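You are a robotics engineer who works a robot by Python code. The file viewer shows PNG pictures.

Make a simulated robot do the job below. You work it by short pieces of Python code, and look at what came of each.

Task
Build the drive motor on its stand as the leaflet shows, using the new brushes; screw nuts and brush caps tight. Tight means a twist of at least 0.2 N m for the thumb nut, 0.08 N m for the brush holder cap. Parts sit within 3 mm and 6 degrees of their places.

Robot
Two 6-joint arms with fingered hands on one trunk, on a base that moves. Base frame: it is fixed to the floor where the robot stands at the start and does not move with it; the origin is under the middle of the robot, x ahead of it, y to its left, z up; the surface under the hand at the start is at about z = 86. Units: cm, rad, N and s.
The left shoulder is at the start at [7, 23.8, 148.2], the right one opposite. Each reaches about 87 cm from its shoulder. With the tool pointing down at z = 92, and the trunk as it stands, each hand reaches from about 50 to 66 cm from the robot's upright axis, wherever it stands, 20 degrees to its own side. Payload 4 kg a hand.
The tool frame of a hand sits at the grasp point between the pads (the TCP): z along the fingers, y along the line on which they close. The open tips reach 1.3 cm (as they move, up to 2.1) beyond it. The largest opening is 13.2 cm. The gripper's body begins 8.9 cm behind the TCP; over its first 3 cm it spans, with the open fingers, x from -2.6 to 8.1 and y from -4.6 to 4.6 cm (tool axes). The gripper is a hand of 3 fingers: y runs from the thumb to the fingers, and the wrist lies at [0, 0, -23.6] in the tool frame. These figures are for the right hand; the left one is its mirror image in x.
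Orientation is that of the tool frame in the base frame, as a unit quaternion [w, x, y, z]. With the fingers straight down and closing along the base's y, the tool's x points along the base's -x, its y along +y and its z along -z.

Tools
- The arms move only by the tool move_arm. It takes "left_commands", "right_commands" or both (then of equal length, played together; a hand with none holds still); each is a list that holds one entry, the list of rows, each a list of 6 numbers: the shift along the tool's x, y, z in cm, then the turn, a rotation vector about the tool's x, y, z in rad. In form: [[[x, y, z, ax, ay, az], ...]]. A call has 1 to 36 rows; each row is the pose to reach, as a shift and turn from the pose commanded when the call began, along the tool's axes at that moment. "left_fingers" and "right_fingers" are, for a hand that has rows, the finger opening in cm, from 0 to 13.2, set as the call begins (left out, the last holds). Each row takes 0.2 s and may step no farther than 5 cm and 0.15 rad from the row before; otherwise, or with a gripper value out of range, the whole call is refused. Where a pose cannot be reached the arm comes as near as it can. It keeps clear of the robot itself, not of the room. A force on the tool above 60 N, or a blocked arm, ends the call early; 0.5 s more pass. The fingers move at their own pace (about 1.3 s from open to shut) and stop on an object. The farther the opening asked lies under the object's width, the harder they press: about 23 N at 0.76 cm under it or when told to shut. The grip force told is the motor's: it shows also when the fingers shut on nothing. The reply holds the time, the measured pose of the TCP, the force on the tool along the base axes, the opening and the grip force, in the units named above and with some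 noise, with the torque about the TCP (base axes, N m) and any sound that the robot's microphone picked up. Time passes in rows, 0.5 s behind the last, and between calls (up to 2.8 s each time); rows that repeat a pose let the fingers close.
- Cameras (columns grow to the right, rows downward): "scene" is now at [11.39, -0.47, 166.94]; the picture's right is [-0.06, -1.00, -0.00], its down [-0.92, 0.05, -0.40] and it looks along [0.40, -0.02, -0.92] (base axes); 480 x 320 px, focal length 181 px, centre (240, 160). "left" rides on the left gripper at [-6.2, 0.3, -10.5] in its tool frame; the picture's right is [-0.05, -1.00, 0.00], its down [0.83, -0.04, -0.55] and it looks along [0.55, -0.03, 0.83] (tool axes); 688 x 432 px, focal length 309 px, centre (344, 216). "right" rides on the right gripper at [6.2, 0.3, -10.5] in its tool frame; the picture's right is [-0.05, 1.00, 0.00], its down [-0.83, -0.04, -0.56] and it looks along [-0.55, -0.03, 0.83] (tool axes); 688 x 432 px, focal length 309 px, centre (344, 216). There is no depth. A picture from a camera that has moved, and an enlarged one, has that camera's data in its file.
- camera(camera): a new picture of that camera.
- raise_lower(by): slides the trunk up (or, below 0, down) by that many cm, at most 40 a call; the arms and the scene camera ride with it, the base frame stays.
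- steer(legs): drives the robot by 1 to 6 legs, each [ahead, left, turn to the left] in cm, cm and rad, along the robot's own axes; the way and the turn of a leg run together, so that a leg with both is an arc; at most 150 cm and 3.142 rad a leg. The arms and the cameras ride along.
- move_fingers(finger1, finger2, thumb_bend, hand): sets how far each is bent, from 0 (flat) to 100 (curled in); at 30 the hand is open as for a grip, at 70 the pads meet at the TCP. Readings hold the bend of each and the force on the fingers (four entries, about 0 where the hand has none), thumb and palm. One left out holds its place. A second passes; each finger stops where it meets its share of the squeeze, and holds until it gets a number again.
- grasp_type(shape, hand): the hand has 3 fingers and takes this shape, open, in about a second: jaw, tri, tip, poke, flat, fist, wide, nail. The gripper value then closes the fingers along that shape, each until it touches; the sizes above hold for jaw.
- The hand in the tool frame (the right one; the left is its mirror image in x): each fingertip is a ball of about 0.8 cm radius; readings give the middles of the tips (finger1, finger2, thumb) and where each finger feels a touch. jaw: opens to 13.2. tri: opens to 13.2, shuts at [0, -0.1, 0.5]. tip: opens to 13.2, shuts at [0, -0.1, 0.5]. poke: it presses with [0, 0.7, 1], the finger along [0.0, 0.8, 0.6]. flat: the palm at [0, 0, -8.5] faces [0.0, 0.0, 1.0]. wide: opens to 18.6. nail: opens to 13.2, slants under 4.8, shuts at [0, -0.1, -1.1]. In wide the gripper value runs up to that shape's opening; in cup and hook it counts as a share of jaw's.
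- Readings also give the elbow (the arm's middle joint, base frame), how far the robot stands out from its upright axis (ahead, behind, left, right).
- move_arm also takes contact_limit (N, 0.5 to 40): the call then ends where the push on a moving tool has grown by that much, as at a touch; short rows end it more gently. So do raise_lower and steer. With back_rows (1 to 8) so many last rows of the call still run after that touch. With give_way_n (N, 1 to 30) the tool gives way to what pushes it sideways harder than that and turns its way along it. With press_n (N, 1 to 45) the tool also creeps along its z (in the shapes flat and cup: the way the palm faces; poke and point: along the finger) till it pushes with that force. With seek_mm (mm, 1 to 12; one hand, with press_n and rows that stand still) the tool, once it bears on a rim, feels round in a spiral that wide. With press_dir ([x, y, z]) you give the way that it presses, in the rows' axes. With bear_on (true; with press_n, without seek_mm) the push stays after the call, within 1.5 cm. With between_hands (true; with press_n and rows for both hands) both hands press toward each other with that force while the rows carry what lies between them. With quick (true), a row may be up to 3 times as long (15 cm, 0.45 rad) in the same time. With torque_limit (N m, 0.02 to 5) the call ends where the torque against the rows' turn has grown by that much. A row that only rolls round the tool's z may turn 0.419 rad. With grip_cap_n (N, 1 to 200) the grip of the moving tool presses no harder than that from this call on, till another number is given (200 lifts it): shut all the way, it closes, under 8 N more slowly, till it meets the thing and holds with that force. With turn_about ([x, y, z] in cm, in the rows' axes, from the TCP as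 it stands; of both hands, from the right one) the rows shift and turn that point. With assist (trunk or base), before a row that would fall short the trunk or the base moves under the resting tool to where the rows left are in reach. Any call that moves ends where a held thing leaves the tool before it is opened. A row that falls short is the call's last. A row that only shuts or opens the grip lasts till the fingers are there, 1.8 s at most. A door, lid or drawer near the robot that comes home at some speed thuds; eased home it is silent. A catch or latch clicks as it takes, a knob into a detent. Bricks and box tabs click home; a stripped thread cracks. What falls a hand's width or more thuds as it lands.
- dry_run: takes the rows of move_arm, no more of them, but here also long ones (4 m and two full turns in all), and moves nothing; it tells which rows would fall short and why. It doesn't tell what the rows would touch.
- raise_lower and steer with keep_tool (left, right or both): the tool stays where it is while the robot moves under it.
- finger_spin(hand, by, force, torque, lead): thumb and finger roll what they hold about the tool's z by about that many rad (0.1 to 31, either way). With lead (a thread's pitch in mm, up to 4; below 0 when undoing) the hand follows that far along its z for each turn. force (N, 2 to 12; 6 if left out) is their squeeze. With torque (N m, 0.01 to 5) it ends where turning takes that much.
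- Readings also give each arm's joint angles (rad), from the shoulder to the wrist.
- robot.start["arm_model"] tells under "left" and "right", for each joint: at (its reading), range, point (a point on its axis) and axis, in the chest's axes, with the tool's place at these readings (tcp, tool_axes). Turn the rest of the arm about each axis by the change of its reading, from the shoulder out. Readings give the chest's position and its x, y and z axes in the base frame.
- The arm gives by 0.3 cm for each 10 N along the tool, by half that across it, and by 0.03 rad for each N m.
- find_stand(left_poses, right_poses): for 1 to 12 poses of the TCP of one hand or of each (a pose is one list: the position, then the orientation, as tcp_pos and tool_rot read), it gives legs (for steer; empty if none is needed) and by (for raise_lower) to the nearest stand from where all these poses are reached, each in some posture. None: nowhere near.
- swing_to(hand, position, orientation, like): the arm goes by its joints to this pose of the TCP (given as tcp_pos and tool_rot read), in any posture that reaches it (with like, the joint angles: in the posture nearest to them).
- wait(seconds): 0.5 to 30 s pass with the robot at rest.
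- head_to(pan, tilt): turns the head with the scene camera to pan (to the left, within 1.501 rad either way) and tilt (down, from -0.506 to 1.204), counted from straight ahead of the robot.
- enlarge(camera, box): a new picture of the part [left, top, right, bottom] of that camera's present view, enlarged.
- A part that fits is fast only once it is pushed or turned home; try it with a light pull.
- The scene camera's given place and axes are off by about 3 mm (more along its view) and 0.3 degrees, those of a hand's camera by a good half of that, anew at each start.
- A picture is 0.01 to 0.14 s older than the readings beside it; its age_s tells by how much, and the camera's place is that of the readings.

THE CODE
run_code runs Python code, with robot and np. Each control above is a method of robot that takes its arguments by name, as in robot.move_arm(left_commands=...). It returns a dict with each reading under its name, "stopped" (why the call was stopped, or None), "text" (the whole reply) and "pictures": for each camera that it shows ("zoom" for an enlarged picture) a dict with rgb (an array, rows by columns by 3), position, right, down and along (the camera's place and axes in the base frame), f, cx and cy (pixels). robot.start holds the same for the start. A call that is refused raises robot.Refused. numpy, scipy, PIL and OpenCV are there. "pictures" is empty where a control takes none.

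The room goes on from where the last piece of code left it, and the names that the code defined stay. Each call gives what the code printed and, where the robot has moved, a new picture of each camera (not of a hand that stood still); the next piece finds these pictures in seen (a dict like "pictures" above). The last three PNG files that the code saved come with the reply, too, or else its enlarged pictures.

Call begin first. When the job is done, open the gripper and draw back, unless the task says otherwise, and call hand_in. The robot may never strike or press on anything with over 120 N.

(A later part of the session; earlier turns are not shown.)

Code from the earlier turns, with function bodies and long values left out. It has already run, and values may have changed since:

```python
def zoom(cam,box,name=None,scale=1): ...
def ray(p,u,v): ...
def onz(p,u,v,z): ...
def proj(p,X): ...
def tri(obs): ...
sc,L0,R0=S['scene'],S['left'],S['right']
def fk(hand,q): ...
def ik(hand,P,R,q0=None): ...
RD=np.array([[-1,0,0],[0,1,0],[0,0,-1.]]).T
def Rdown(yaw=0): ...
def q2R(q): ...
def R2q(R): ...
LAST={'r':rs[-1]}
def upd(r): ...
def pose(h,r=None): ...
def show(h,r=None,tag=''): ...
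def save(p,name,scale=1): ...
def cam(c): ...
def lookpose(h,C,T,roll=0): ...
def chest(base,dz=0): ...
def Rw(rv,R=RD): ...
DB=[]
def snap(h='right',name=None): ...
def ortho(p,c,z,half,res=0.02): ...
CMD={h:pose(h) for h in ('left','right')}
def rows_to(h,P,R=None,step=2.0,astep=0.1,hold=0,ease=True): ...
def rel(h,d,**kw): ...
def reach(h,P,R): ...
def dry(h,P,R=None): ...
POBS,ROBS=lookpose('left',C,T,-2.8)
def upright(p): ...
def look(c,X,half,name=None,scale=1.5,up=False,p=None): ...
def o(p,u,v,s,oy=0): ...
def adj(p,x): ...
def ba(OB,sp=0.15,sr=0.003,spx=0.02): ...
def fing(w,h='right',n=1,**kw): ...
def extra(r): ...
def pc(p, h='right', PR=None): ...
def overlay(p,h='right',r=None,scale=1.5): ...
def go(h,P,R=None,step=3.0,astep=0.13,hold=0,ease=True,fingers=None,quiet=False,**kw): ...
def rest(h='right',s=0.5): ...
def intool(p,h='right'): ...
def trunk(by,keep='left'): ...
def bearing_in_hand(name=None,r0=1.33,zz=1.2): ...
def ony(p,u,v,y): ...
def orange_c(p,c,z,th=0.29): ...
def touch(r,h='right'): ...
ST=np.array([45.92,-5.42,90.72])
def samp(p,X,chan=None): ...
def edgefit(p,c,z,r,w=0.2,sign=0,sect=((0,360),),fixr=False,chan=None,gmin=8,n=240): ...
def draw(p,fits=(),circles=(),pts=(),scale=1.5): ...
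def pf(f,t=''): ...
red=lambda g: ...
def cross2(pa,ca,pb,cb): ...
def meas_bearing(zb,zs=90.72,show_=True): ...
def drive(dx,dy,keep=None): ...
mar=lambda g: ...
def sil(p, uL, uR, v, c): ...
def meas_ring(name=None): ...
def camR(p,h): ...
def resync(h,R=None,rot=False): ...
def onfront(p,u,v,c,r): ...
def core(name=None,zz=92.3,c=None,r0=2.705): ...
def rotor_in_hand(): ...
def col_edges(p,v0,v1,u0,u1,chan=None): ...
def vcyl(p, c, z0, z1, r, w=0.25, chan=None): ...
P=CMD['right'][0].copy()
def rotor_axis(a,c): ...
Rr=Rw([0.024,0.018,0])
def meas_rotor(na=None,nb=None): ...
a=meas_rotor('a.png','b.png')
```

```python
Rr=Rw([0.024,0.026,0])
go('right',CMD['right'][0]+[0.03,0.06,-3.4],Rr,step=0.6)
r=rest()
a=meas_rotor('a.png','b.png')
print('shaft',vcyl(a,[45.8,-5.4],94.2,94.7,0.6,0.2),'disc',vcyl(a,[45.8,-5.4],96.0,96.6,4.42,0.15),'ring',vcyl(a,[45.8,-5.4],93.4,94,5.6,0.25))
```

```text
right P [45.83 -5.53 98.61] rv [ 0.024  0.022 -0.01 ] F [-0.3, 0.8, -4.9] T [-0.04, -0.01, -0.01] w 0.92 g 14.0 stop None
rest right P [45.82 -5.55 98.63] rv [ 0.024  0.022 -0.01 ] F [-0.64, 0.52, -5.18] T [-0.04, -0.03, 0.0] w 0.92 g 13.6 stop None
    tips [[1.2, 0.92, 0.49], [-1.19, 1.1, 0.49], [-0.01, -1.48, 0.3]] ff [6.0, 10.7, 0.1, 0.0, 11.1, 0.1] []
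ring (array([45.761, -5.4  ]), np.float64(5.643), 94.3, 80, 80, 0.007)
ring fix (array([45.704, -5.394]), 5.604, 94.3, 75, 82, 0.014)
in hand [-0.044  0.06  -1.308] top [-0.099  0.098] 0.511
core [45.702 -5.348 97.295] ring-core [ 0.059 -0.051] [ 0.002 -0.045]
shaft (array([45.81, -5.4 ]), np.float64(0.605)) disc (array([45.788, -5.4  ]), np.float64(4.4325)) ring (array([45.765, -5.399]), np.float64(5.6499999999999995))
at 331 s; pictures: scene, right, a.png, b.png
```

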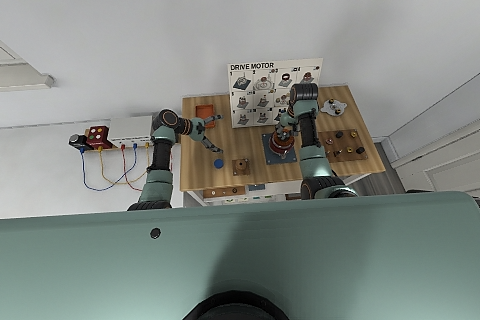

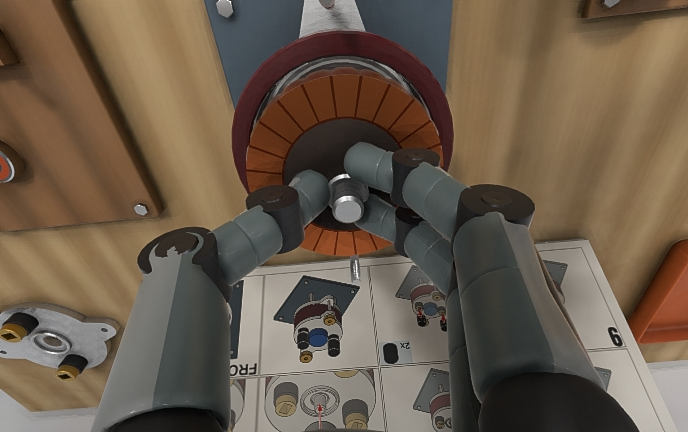

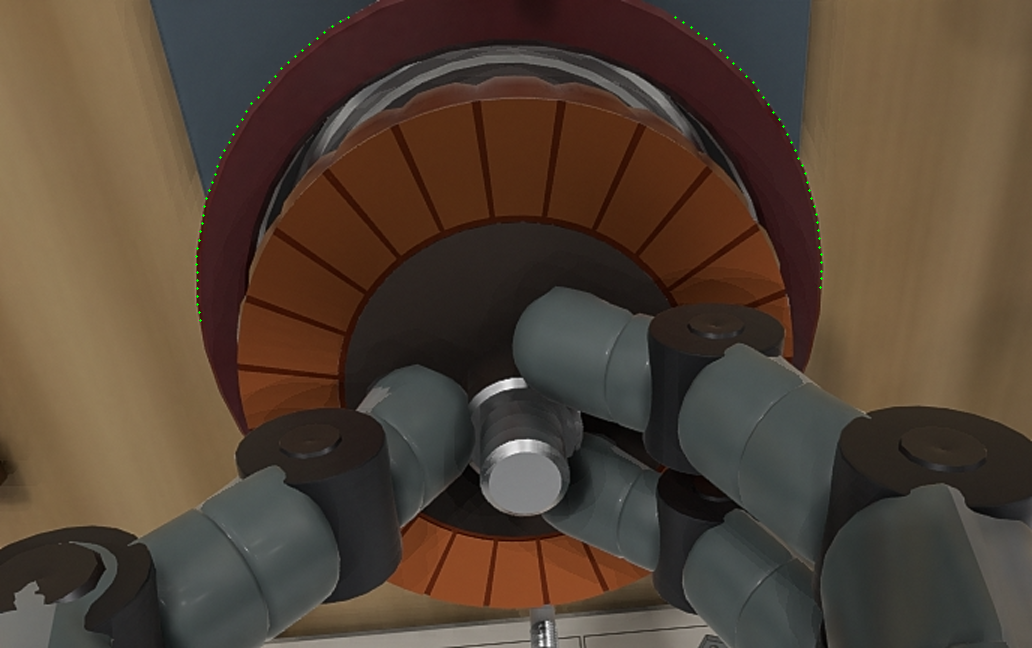

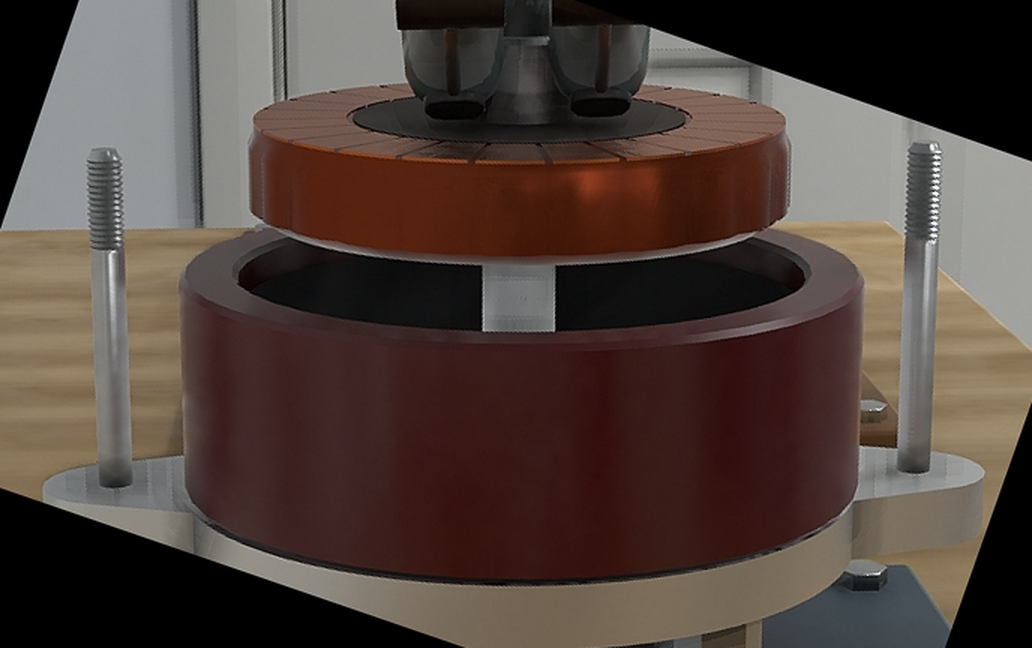

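```python
rel('right',[-0.01,-0.03,0],step=0.5,quiet=True)
r=rel('right',[0,0,-1.6],step=0.06,ease=False,contact_limit=3.5)
r=rest(); rotor_in_hand()
if CMD['right'][0][2]<97.2:
    r=rel('right',[0,0,-2.4],step=0.08,ease=False,contact_limit=4)
    r=rest(); rotor_in_hand()
a=look('left',[45.8,-5.4,94],8.5,'b.png',up=True)
```

```text
right P [45.79 -5.62 96.92] rv [ 0.026  0.022 -0.008] F [-0.5, -0.6, -5.5] T [0.0, -0.02, -0.03] w 0.88 g 13.9 stop None
rest right P [45.8  -5.63 96.93] rv [ 0.026  0.022 -0.008] F [-0.08, -0.06, -4.84] T [0.01, 0.01, -0.01] w 0.88 g 13.8 stop None
    tips [[1.2, 0.92, 0.49], [-1.19, 1.1, 0.49], [-0.07, -1.21, 0.28]] ff [6.3, 10.1, 0.1, 0.0, 10.4, 0.0] []
in hand [-0.04   0.067 -1.338] top [-0.111  0.106] 0.51
 right P [45.85 -5.55 95.49] rv [ 0.026  0.022 -0.008] F [0.6, 1.3, -4.2] T [0.02, 0.0, 0.01] w 0.87 g 13.9 stop stopped in row 24 (right hand): the force on the tool changed by as much as was asked; the commanded pose now lies on the row's line, as far along as the tool got
rest right P [45.84 -5.54 95.49] rv [ 0.026  0.02  -0.006] F [-0.11, 0.33, -4.73] T [0.02, 0.0, -0.02] w 0.87 g 13.5 stop None
    tips [[1.2, 0.92, 0.49], [-1.19, 1.1, 0.49], [-0.07, -1.21, 0.28]] ff [7.0, 10.2, 0.0, 0.0, 11.1, 0.1] []
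in hand [-0.037  0.067 -1.341] top [-0.091  0.111] 0.503
at 343 s; pictures: scene, right, b.png
```

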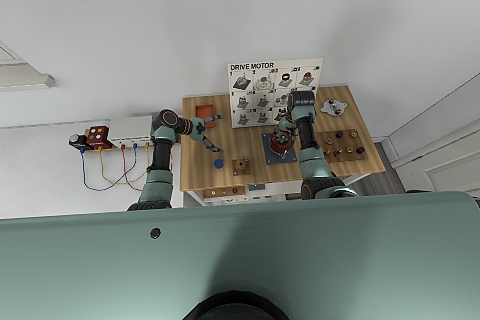

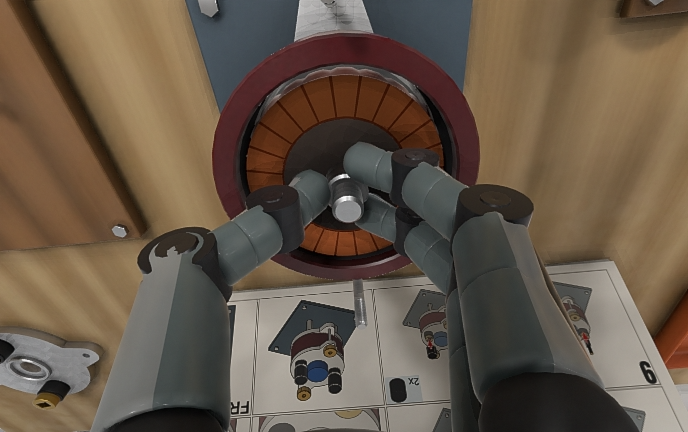

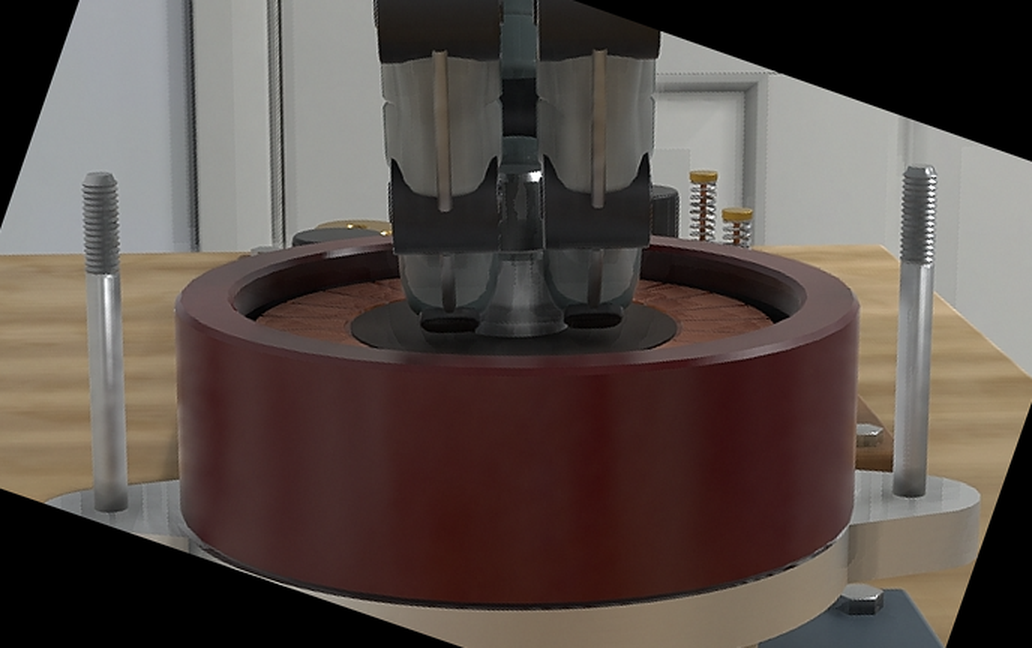

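```python
for i in range(5):
    r=rel('right',[0,0,-0.12],step=0.1,hold=2)
    if r['right_mean force'][2]>4: break
rotor_in_hand()
r=fing(3.0,n=5)
rel('right',[0,0,4.5],step=1.5); resync('right')
go('right',CMD['right'][0],RD,fingers=9)
a=look('left',[45.8,-5.4,94],8.5,'b.png',up=True)
print('shaft',vcyl(a,[45.8,-5.4],95.5,96,0.6,0.2),'ring',vcyl(a,[45.8,-5.4],93.4,94,5.6,0.25))
z=look('right',ST+[0,0,3],9); q=pc(z)
f=edgefit(q,ST,94.3,5.58,0.4,-1,chan=mar); pf(f,'ring')
g=edgefit(q,ST,93.9,2.7,0.35,1,chan=red); pf(g,'core')
save(draw(q,[g,f]),'c.png')
```

```text
right P [45.79 -5.56 95.62] rv [ 0.026  0.02  -0.006] F [0.07, -0.02, -1.44] T [0.0, 0.01, -0.01] w 0.88 g 14.0 stop None
 right P [45.8  -5.52 95.59] rv [ 0.026  0.02  -0.006] F [-0.6, -1.16, 1.83] T [0.02, -0.01, 0.01] w 0.93 g 14.2 stop None
 right P [45.77 -5.51 95.57] rv [ 0.026  0.02  -0.006] F [0.73, -0.43, 3.9] T [-0.02, -0.02, -0.01] w 0.92 g 14.0 stop None
 right P [45.77 -5.51 95.57] rv [ 0.026  0.02  -0.006] F [1.09, -0.72, 4.21] T [0.0, -0.06, 0.01] w 0.92 g 14.3 stop None
in hand [-0.026  0.046 -1.296] top [-0.051  0.072] 0.515
  w 3.0 -> 3.07 g 0.0 tips [[1.16, 2.32, 0.48], [-1.27, 2.26, 0.5], [0.04, -2.44, 0.37]] ff [0.1, 0.0, 0.0, 0.0, 0.2, 0.0] F [0.06, -0.06, -0.43] None []
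 right P [45.77 -5.5  99.58] rv [ 0.026  0.02  -0.006] F [0.3, -0.3, 0.1] T [-0.02, -0.02, 0.01] w 3.07 g 0.0 stop None
resync right [45.719 -5.543 99.561] was [45.77 -5.47 99.51] tcp-cam [ 0.043  0.085 -0.022] rot err [ 0.002 -0.006 -0.006] [ 0.002 -0.002 -0.008]
 right P [45.78 -5.51 99.59] rv [-0.002 -0.004 -0.008] F [0.3, -0.1, 0.4] T [-0.01, 0.0, 0.03] w 7.61 g 0.1 stop None
shaft (array([45.773, -5.399]), np.float64(0.5975)) ring (array([45.768, -5.399]), np.float64(5.6425))
ring (array([45.739, -5.452]), np.float64(5.626), 94.3, 195, 197, 0.011)
core (array([45.734, -5.432]), np.float64(2.714), 93.9, 235, 240, 0.01)
at 353 s; pictures: scene, right, b.png, c.png
```

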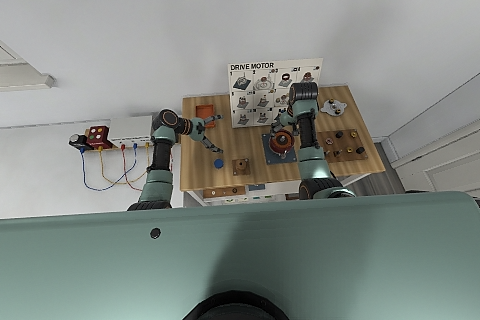

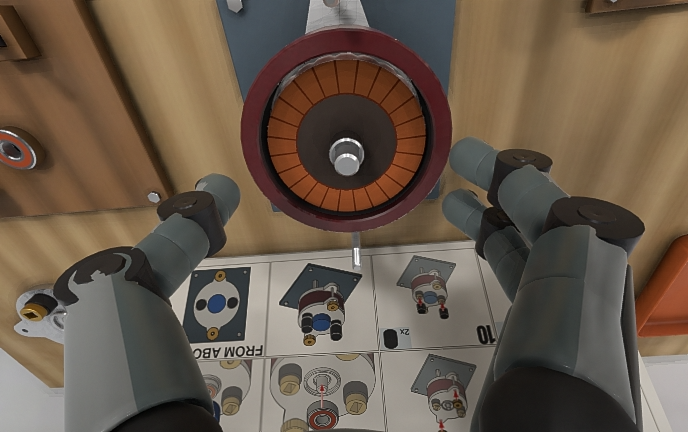

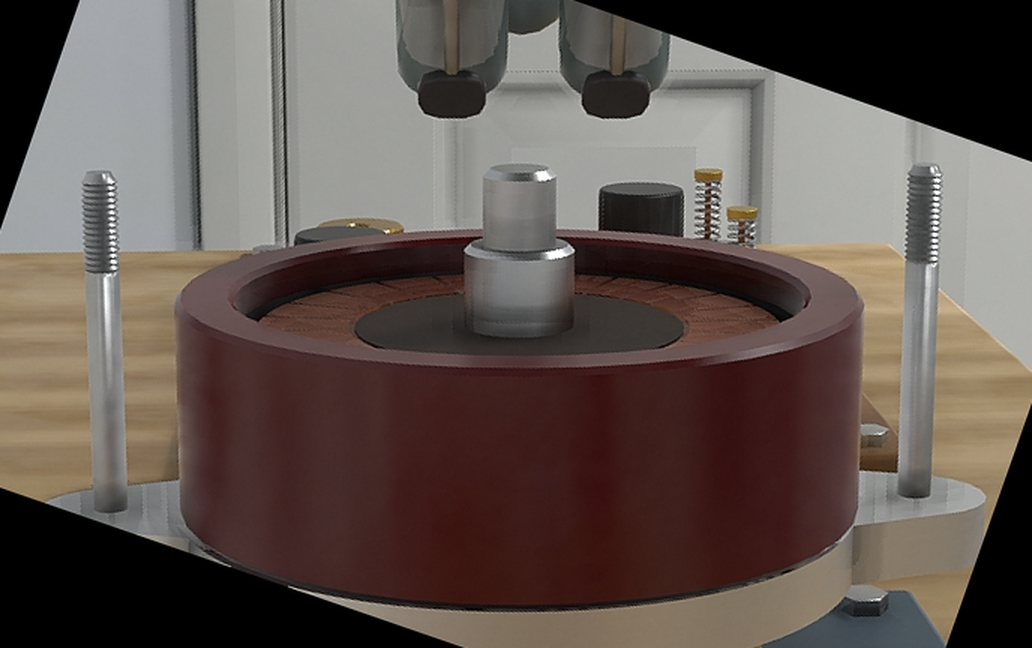

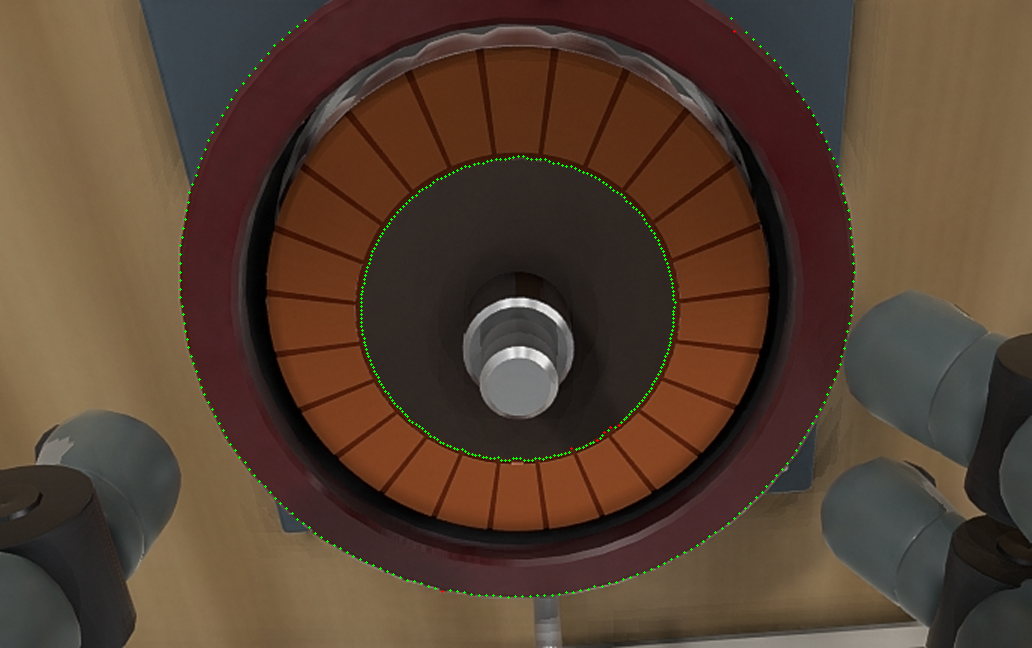

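```python
print('centre',tri([(DB[0],272,309),(DB[2],452,286),(DB[3],609,175),(R0,301,297)]))
print('ear L',tri([(DB[0],328,300),(DB[2],496,247),(DB[3],633,92),(R0,363,285)]))
print('ear R',tri([(DB[0],219,318),(DB[2],413,321),(DB[1],38,191),(R0,242,307)]))
print('holder near',tri([(DB[0],254,301),(DB[2],426,287),(R0,286,284)]))
print('holder far',tri([(DB[0],281,341),(DB[2],484,312),(R0,311,332)]))
for yaw in (1.3,-1.7):
    print(robot.find_stand(right_poses=[[67.5,-38,88,*R2q(Rdown(yaw))],[67.5,-38,98,*R2q(Rdown(yaw))]])['text'])
print(LAST['r']['stands out'])
upd(robot.head_to(pan=-0.5,tilt=1.1)); save(cam('scene'),'a.png',2)
```

```text
centre (array([ 68.872, -39.548,  86.151]), [0.1480186416250356, 0.051528004592290406, 0.06481655630178101, 0.12331718751884421])
ear L (array([ 67.611, -32.906,  86.184]), [0.10368288512912023, 0.22039857179192016, 0.09344700170010517, 0.11680176286338406])
ear R (array([ 70.789, -46.7  ,  85.668]), [0.1267434571074506, 0.11096242011140083, 0.12525515092833614, 0.2058426317082342])
holder near (array([ 63.569, -39.809,  89.477]), [0.07766256113258052, 0.05065440381869117, 0.04465976682463976])
holder far (array([ 72.216, -38.687,  88.266]), [0.21447756363033976, 0.20781655545668518, 0.08957161851662025])
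legs: [[0.0, -37.5, 0.0], [0.0, 0.0, 0.524]]
by: -30.0
legs: [[0.0, -37.5, 0.0], [0.0, 0.0, 0.524]]
by: -30.0
[61.5, 27.1, 29.5, 30.5]
at 354 s; pictures: scene, right, a.png
```

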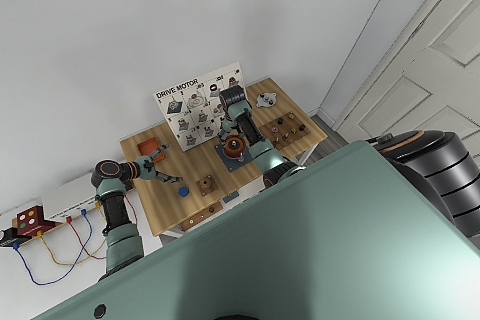

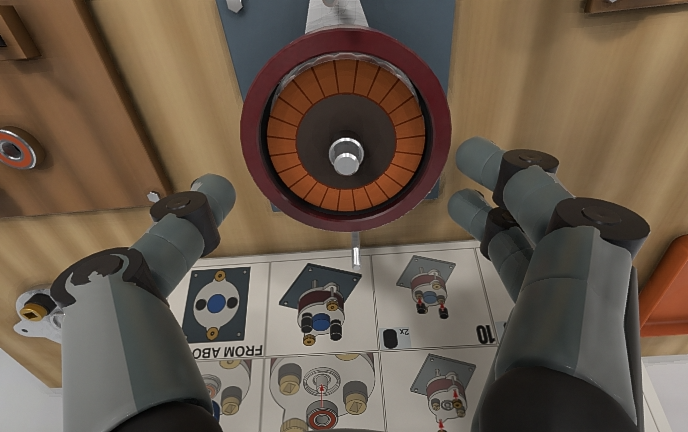

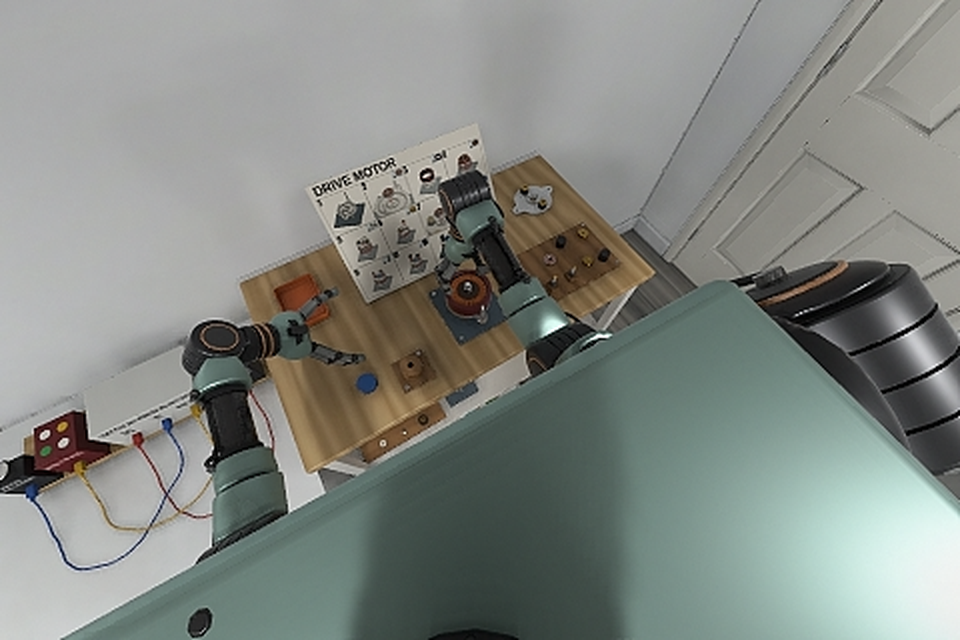

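```python
upd(robot.head_to(pan=-0.1,tilt=1.159))
for dz in (0,-8,-14,-20):
    print('trunk',dz)
    for x in (58,62,65,68):
        print('  x',x,[z_ for z_ in range(84,112,2) if ik('right',np.array([x-2.3,-38.5+14,z_-147.85-dz]),RD,[0.6,0,0,1.0,0,-1.7,-1.57])[1]<0.05])
RPK=Rw([0,-0.6,0]); bs=np.array([-5.9,17.4,0])
print(dry('left',POBS+[0,14,10],ROBS))
```

```text
trunk 0
  x 58 [84, 86, 88, 90, 92, 94, 96, 98, 100, 102, 104, 106, 108]
  x 62 [90, 92, 94, 96, 98, 100, 102, 104, 106, 108, 110]
  x 65 [94, 96, 98, 100, 102, 104, 106, 108, 110]
  x 68 [100, 102, 104, 106, 108, 110]
trunk -8
  x 58 [84, 86, 88, 90, 92, 94, 96, 98, 100]
  x 62 [84, 86, 88, 90, 92, 94, 96, 98, 100, 102, 104]
  x 65 [86, 88, 90, 92, 94, 96, 98, 100, 102, 104, 106, 108]
  x 68 [92, 94, 96, 98, 100, 102, 104, 106, 108, 110]
trunk -14
  x 58 [84, 86, 88, 90, 92, 94]
  x 62 [84, 86, 88, 90, 92, 94, 96, 98]
  x 65 [84, 86, 88, 90, 92, 94, 96, 98, 100, 102]
  x 68 [86, 88, 90, 92, 94, 96, 98, 100, 102, 104, 106]
trunk -20
  x 58 [84, 86, 88]
  x 62 [84, 86, 88, 90, 92]
  x 65 [84, 86, 88, 90, 92, 94, 96]
  x 68 [84, 86, 88, 90, 92, 94, 96, 98, 100]
True
at 355 s; pictures: scene
```

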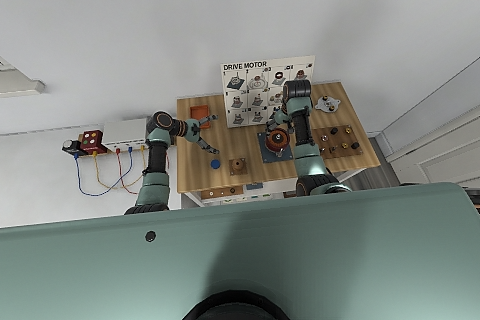

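```python
PPK=np.array([44,50,115.]); RPK=Rw([0,-0.6,0],Rdown(0.6))
ok=dry('left',POBS+[0,14,10],ROBS)
go('left',POBS+[0,14,10],ROBS)
if dry('left',PPK,RPK):
    go('left',PPK,RPK)
    go('right',[48,-8,104],RD,step=2)
    drive(0,-31)
    drive(7.5,0)
```

```text
left P [ 46.76  36.89 109.53] rv [-0.814  0.346  1.231] F [-0.3, 0.7, 0.6] T [0.01, -0.02, 0.01] w 13.2 g 0.1 stop None
 left P [ 43.91  50.11 114.85] rv [-0.185 -0.577  0.585] F [-0.2, 0.1, 1.0] T [-0.01, 0.01, -0.01] w 13.2 g 0.1 stop None
 right P [ 48.06  -7.9  103.89] rv [-0.002 -0.002 -0.008] F [-0.3, 0.0, -0.7] T [0.0, -0.02, -0.01] w 8.85 g 0.2 stop None
base [-6.06, -14.16, 0.005] [-5.46, -14.01, 147.81] []
resync left [ 43.951  18.697 114.954] was [ 44.  50. 115.] tcp-cam [-0.001 -0.074 -0.029] rot err [-0.002 -0.004  0.006] [-0.003 -0.005  0.007]
resync right [ 48.111 -39.274 103.86 ] was [ 48.  -8. 104.] tcp-cam [ 0.097  0.028 -0.101] rot err [-0.002 -0.004 -0.004] [-0.002 -0.002 -0.005]
base [1.82, -13.94, 0.009] [1.76, -13.86, 147.82] []
resync left [ 51.387  18.759 114.979] was [ 43.951  18.697 114.954] tcp-cam [-0.014 -0.059 -0.137] rot err [-0.003 -0.004  0.001] [-0.002 -0.005  0.002]
resync right [ 55.588 -39.236 103.838] was [ 48.111 -39.274 103.86 ] tcp-cam [-0.015  0.073 -0.057] rot err [-0.002 -0.002 -0.006] [-0.002 -0.003 -0.008]
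at 371 s; pictures: scene, right, left
```

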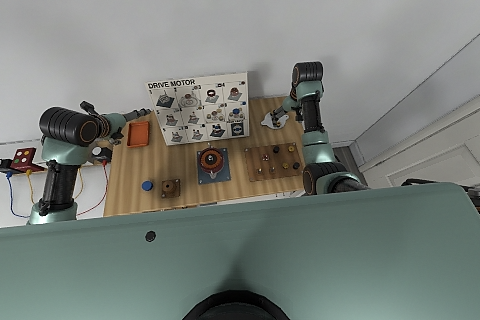

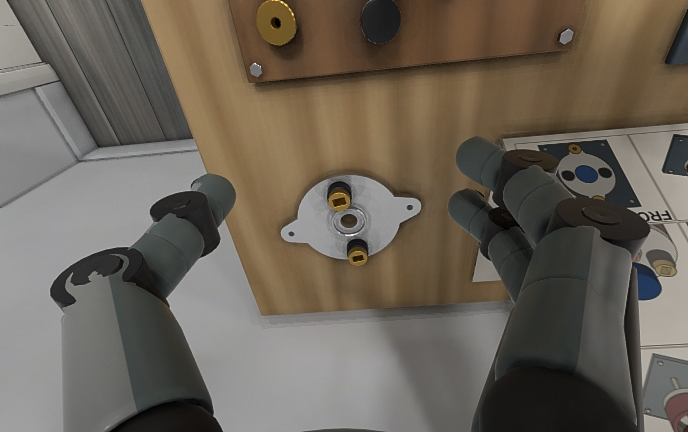

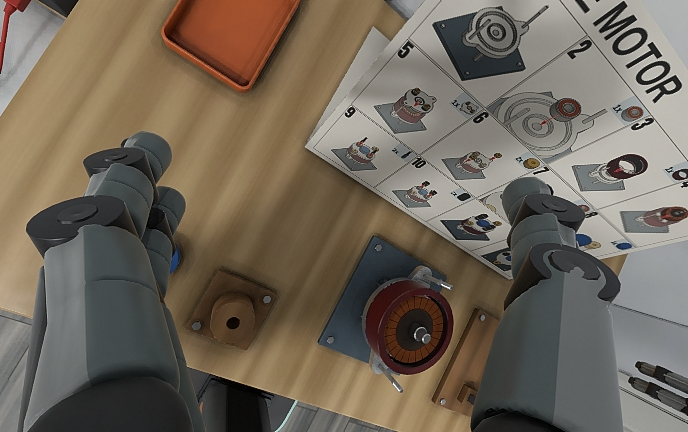

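```python
resync('right',Rw([-0.002,-0.0025,-0.007]))
zA=look('right',[67,-38.5,87.5],10); qA=pc(zA); save(zA,'a.png',1.5)
go('right',[66,-39,103],RD,step=2,fingers=13.2)
trunk(-8,None)
go('right',[67.5,-38.5,99],RD,step=2)
trunk(-8,'right')
zB=look('right',[67,-38.5,87.5],10); qB=pc(zB); save(zB,'b.png',1.5)
if dry('right',[67,-39,97],Rdown(-1.35)):
    go('right',[67,-39,97],Rdown(-1.35),astep=0.12)
    zC=look('right',[67,-38.5,87.5],10); qC=pc(zC); save(zC,'c.png',1.5)
```

```text
resync right [ 55.578 -39.236 103.844] was [ 55.588 -39.236 103.838] tcp-cam [-0.017  0.073 -0.048] rot err [0.    0.001 0.001] [ 0.    -0.001 -0.001]
 right P [ 66.25 -38.86 103.08] rv [-0.002  0.006  0.004] F [1.6, 0.8, 0.6] T [0.02, -0.04, -0.02] w 13.05 g 0.0 stop None
trunk [-84.4, 9.6] [1.98, -13.88, 139.84] []
   left exp [ 51.387  18.759 106.979] read [ 51.41  18.68 106.95]
   right exp [ 66. -39.  95.] read [ 66.11 -38.83  95.14]
 right P [ 67.66 -38.39  99.16] rv [-0.002  0.004  0.004] F [-0.9, -0.1, 0.6] T [-0.02, 0.06, 0.03] w 13.05 g 0.2 stop None
trunk [-76.4, 17.6] [2.0, -13.83, 132.12] []
   left exp [51.387 18.759 98.979] read [51.39 18.71 98.79]
   right exp [ 67.5 -38.5  99. ] read [ 67.54 -38.56  99.08]
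 right P [ 67.06 -38.87  97.03] rv [ 0.     0.002 -1.351] F [0.3, -0.4, -1.1] T [-0.03, 0.0, -0.01] w 13.05 g 0.2 stop None
at 383 s; pictures: scene, right, left, a.png, b.png, c.png
```

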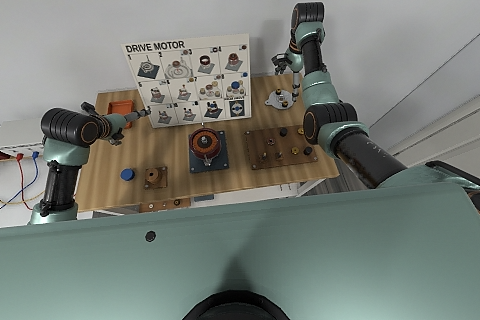

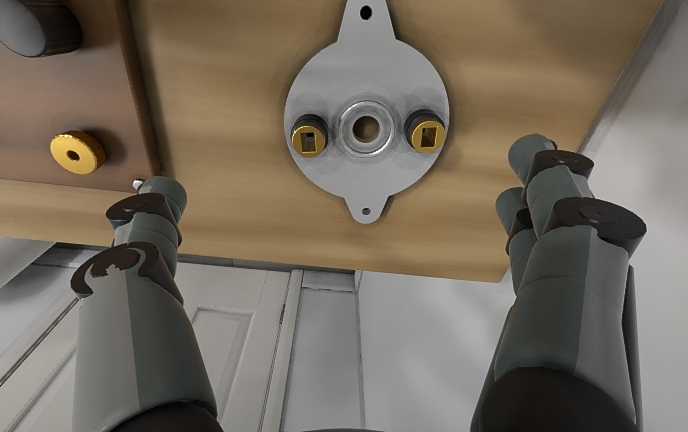

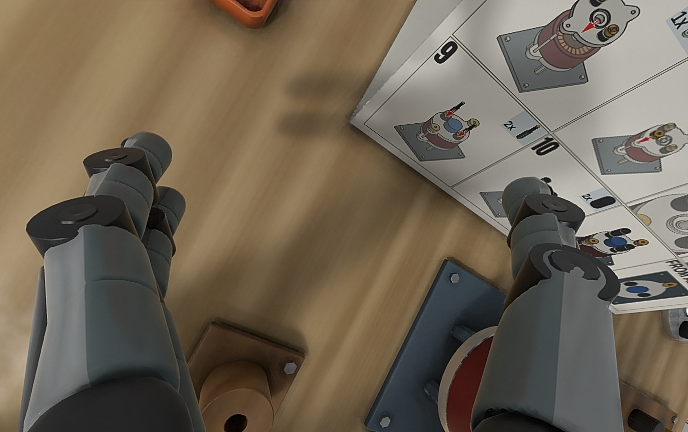

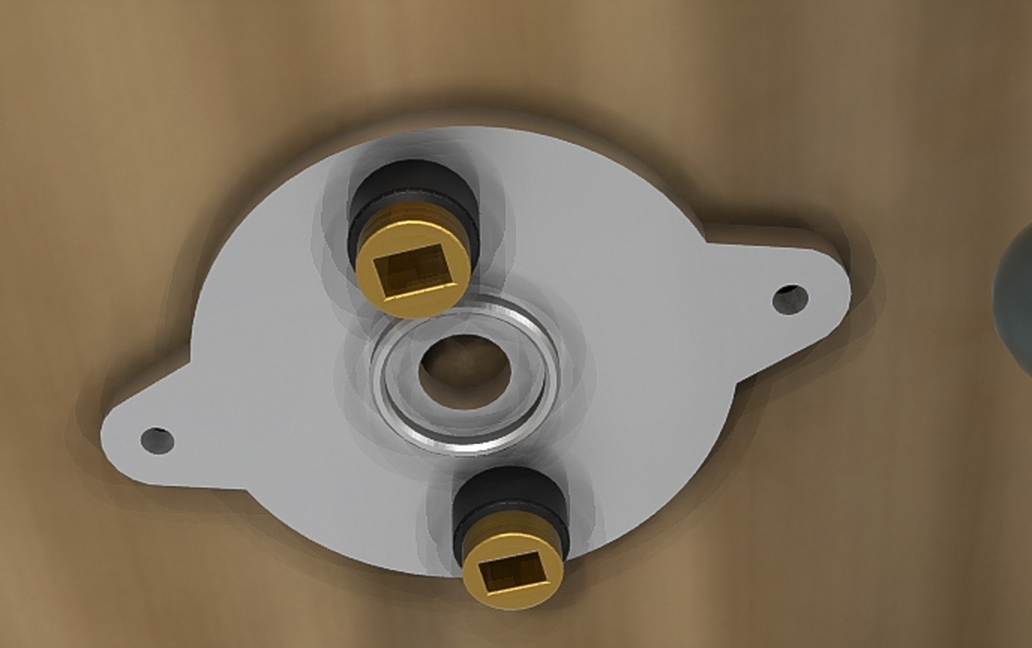

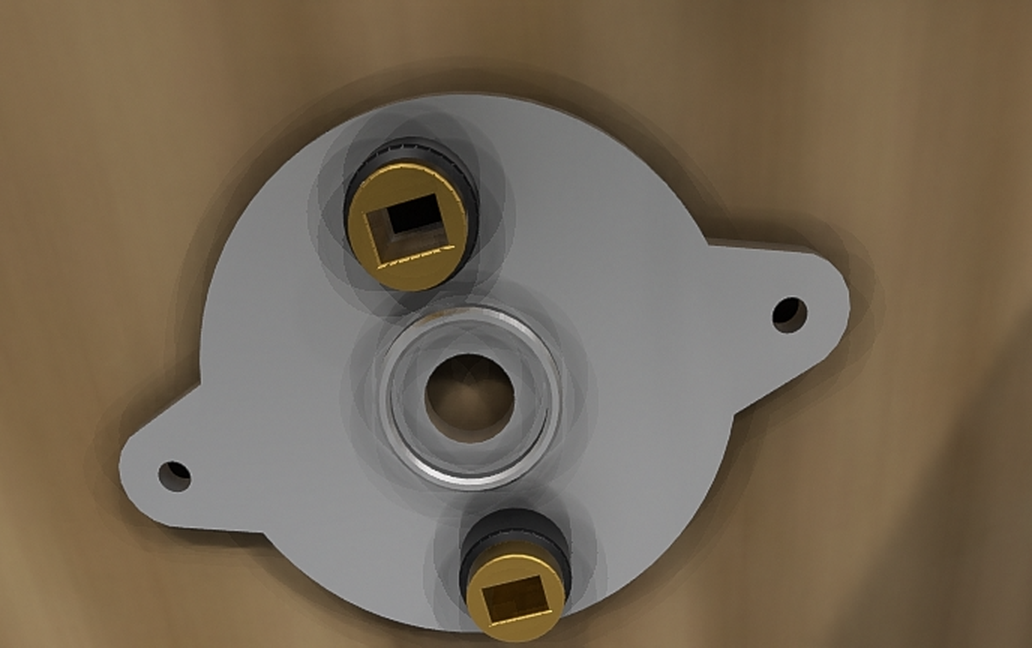

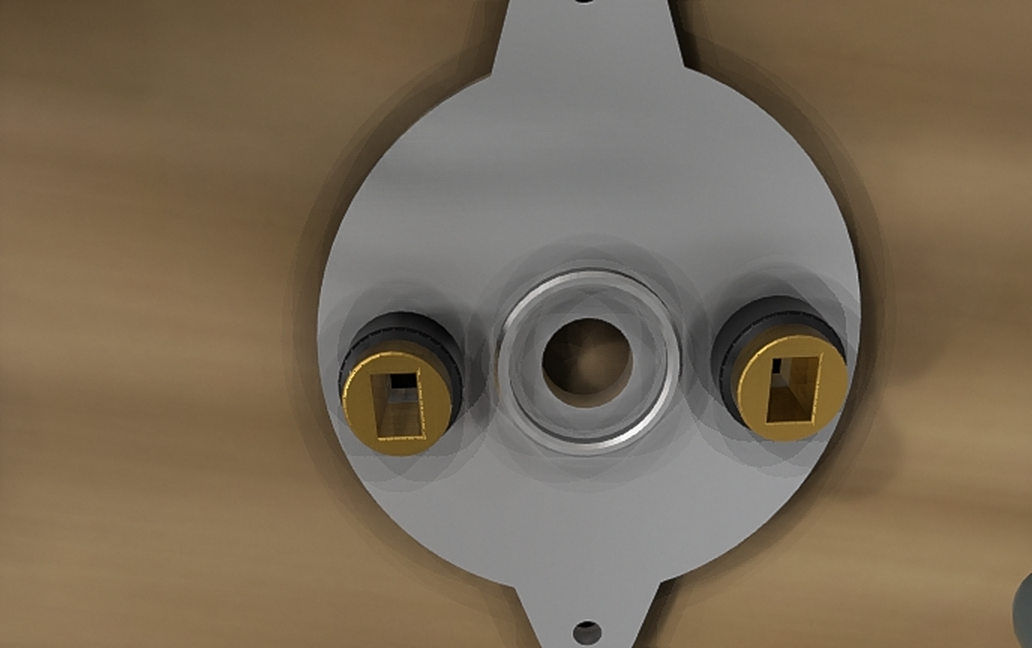

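```python
def o(p,u,v,s=1.5,oy=0): return (p,u/s,(v-oy)/s)
OB={'c':[o(qA,465,371.5),o(qB,470,398),o(qC,587.5,362.5)],
'earL':[o(qA,790,299),o(qB,790,314.5)],
'earR':[o(qA,157,440),o(qB,174.5,476),o(qC,587,633)],
'hN':[o(qA,413,271),o(qB,408,230),o(qC,397,405)],
'hF':[o(qA,513,572),o(qB,516,599),o(qC,793,389)],
'j1':[o(qA,706,242),o(qB,708,244),o(qC,685,66)],'j2':[o(qA,736,383),o(qB,734,415),o(qC,491,76)],
'j3':[o(qA,190,363),o(qB,201,384),o(qC,515,588)],'j4':[o(qA,247,489),o(qB,264,533),o(qC,661,582)]}
# fix the ear junction pairing by reprojection
for k in ('c','earL','earR','hN','hF'): print(k,*tri(OB[k]))
for k in ('j1','j2','j3','j4'): print(k,[onz(*t,86.8) for t in OB[k]])
LM2,cams,dx,s=ba({k:OB[k] for k in ('c','earL','earR','hN','hF')},sp=0.08)
for k in LM2: print(k,LM2[k])
print(dx)
f=edgefit(qC,LM2['c'],86.8,5.6,0.3,0,((-60,80),(120,260))); pf(f,'plate')
```

```text
c [ 68.599 -39.411  86.636] [0.12788095878861072, 0.06159060476986015, 0.07065031208827013]
earL [ 67.1   -32.945  86.957] [0.08688851245091364, 0.08688851245091303]
earR [ 69.994 -46.026  86.613] [0.10709879623196004, 0.061584862583266335, 0.04710069805673874]
hN [ 64.875 -40.196  88.722] [0.1254239959567721, 0.060064929521462765, 0.0663153304414785]
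hF [ 72.378 -38.634  88.587] [0.11594906598378056, 0.059541195774681484, 0.058231270201419744]
j1 [array([ 65.775, -34.703,  86.8  ]), array([ 65.735, -34.528,  86.8  ]), array([ 69.171, -33.738,  86.8  ])]
j2 [array([ 69.167, -33.985,  86.8  ]), array([ 69.156, -33.815,  86.8  ]), array([ 65.776, -34.474,  86.8  ])]
j3 [array([ 68.025, -45.1  ,  86.8  ]), array([ 67.921, -44.918,  86.8  ]), array([ 67.992, -44.894,  86.8  ])]
j4 [array([ 71.357, -44.347,  86.8  ]), array([ 71.318, -44.195,  86.8  ]), array([ 71.374, -44.151,  86.8  ])]
c [ 68.557 -39.371  86.776]
earL [ 67.186 -32.838  86.781]
earR [ 69.932 -45.931  86.788]
hN [ 64.862 -40.157  88.824]
hF [ 72.288 -38.592  88.76 ]
[[-0.016  0.071  0.017  0.002  0.     0.001]
 [ 0.016 -0.014 -0.    -0.    -0.001  0.001]
 [-0.    -0.053 -0.017 -0.001  0.    -0.   ]]
plate (array([ 68.566, -39.319]), np.float64(5.595), 86.8, 188, 188, 0.006)
at 383 s; pictures: none, as the robot has not moved
```

```python
PL=np.array([68.57,-39.32,86.8]); yp=0.2067-np.pi/2
Rg=Rdown(yp)
go('right',[PL[0],PL[1],91],Rg,step=1.5,fingers=12)
def plate_fit(c,zt,yaw,name=None,box=None):
    z=zoom('right',box or [150,0,540,330]); q=pc(z)
    y0=np.degrees(yaw)
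    f=edgefit(q,c,zt,5.6,0.25,0,((y0+22,y0+62),(y0+118,y0+158),(y0+202,y0+242),(y0+298,y0+338))); pf(f,'plate')
    cc=f['c']; e=np.array([np.cos(yaw),np.sin(yaw)])
    h=edgefit(q,cc+6.69*e,zt,0.35,0.2,0,n=90,gmin=6); pf(h,'far hole')
    m=edgefit(q,cc,zt,0.95,0.15,1,n=120,gmin=6); pf(m,'mid hole')
    d=h['c']-cc; print('yaw',np.arctan2(d[1],d[0]),'len',np.linalg.norm(d))
    if name: save(draw(q,[f,h,m]),name)
    return q,f,h,np.arctan2(d[1],d[0])
q,f,h,yw=plate_fit(PL,86.8,yp,'a.png')
print(CMD['right'][0],yp)
```

```text
right P [ 68.63 -39.35  90.92] rv [ 0.     0.002 -1.36 ] F [0.1, 0.9, -0.3] T [0.01, 0.03, 0.0] w 11.79 g 0.1 stop None
plate (array([ 68.544, -39.208]), np.float64(5.605), 86.8, 108, 108, 0.006)
far hole (array([ 69.897, -45.773]), np.float64(0.349), 86.8, 90, 90, 0.01)
mid hole (array([ 68.543, -39.217]), np.float64(0.946), 86.8, 120, 120, 0.008)
yaw -1.3675698986540934 len 6.702773491993985
[ 68.57 -39.32  91.  ] -1.3640963267948965
at 385 s; pictures: scene, right, a.png
```

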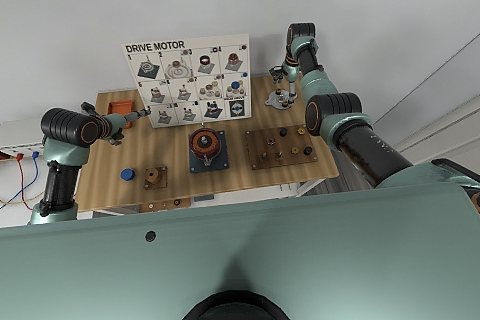

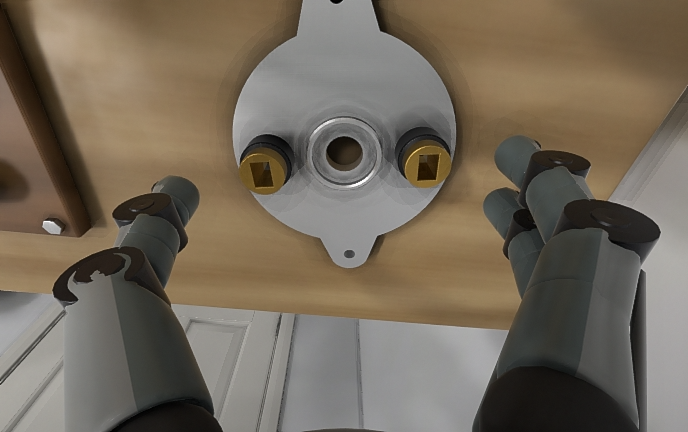

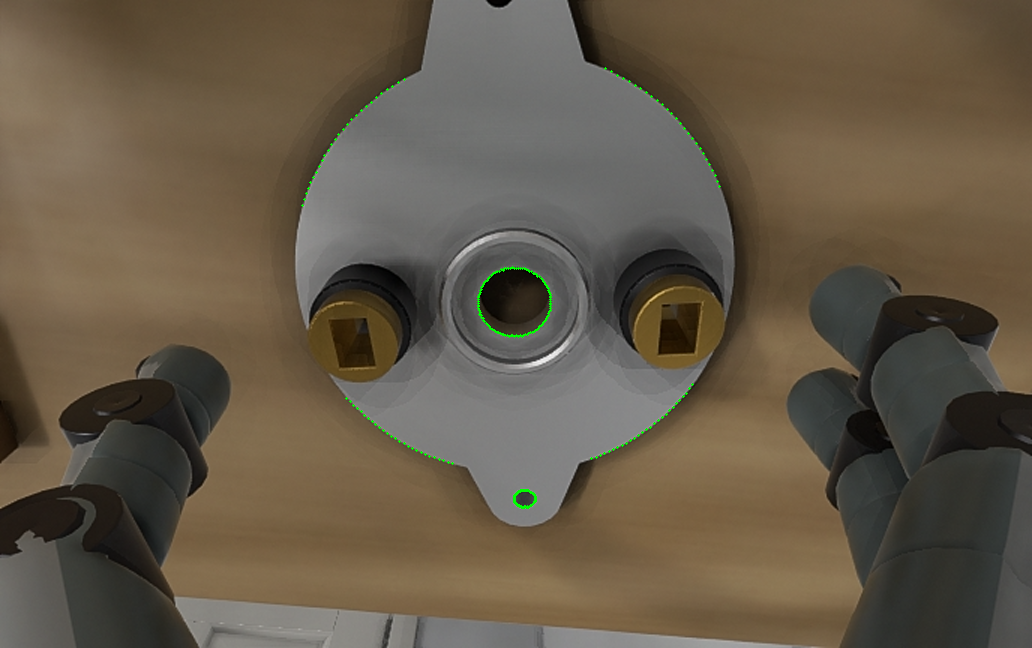

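```python
Rg=Rdown(-1.3676); B=Rg@RD.T
Pg=np.r_[f['c'],88.25]-B@np.array([-0.05,0.03,0])
go('right',Pg+[0,0,0.8],Rg,step=1)
r=go('right',Pg,Rg,step=0.2,ease=False,contact_limit=3)
q,f,h,yw=plate_fit(PL,86.8,yp); print('in hand',B.T@(np.r_[f['c'],86.8]-CMD['right'][0]))
r=fing(8.5,n=8,grip_cap_n=12); print(touch(r))
r=rel('right',[0,0,1.0],step=0.2,ease=False)
r=rest(); print(touch(r))
q,f,h,yw=plate_fit(PL,87.8,yp,'a.png'); print('in hand',B.T@(np.r_[f['c'],87.8]-CMD['right'][0]))
```

```text
right P [ 68.73 -39.44  89.06] rv [-0.002  0.002 -1.368] F [0.2, 0.0, -0.7] T [0.03, 0.03, 0.02] w 11.79 g 0.0 stop None
 right P [ 68.68 -39.25  88.3 ] rv [-0.002  0.004 -1.368] F [-0.5, 0.7, 0.0] T [0.01, 0.0, 0.03] w 11.79 g 0.0 stop None
plate (array([ 68.513, -39.251]), np.float64(5.581), 86.8, 108, 108, 0.006)
far hole (array([ 69.892, -45.778]), np.float64(0.346), 86.8, 89, 90, 0.008)
mid hole (array([ 68.51, -39.26]), np.float64(0.943), 86.8, 120, 120, 0.007)
yaw -1.3626437855516116 len 6.671703997753811
in hand [-0.014 -0.009 -1.45 ]
  w 8.5 -> 8.3 g 0.7 tips [[1.21, 4.7, 0.52], [-1.15, 4.82, 0.51], [-0.02, -5.69, 0.5]] ff [1.4, 1.7, 0.0, 0.1, 1.4, 0.0] F [0.75, -0.02, 0.08] None []
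[[0.73, 4.36, 0.5], [-0.67, 4.32, 0.53], [0.06, -4.99, 0.07]]
 right P [ 68.7  -39.32  89.5 ] rv [-0.004  0.002 -1.368] F [-0.7, -0.3, 1.9] T [-0.03, 0.02, 0.05] w 8.26 g 0.4 stop None
rest right P [ 68.67 -39.33  89.52] rv [-0.002  0.002 -1.368] F [-0.82, -0.34, 1.26] T [-0.03, 0.01, 0.0] w 8.26 g 0.4 stop None
    tips [[1.21, 4.7, 0.52], [-1.25, 4.7, 0.43], [-0.02, -5.69, 0.5]] ff [0.9, 0.8, 0.0, 0.0, 1.4, 0.0] []
[[0.71, 4.29, 0.59], [-0.73, 4.14, 0.61], [0.09, -5.09, 0.58]]
plate (array([ 68.069, -38.719]), np.float64(5.087), 87.8, 108, 108, 0.005)
far hole (array([ 69.406, -45.344]), np.float64(0.425), 87.8, 28, 35, 0.013)
mid hole (array([ 68.071, -38.728]), np.float64(0.86), 87.8, 120, 120, 0.007)
yaw -1.3717252831016877 len 6.758488227721928
in hand [-0.625 -0.336 -1.45 ]
at 393 s; pictures: scene, right, a.png
```

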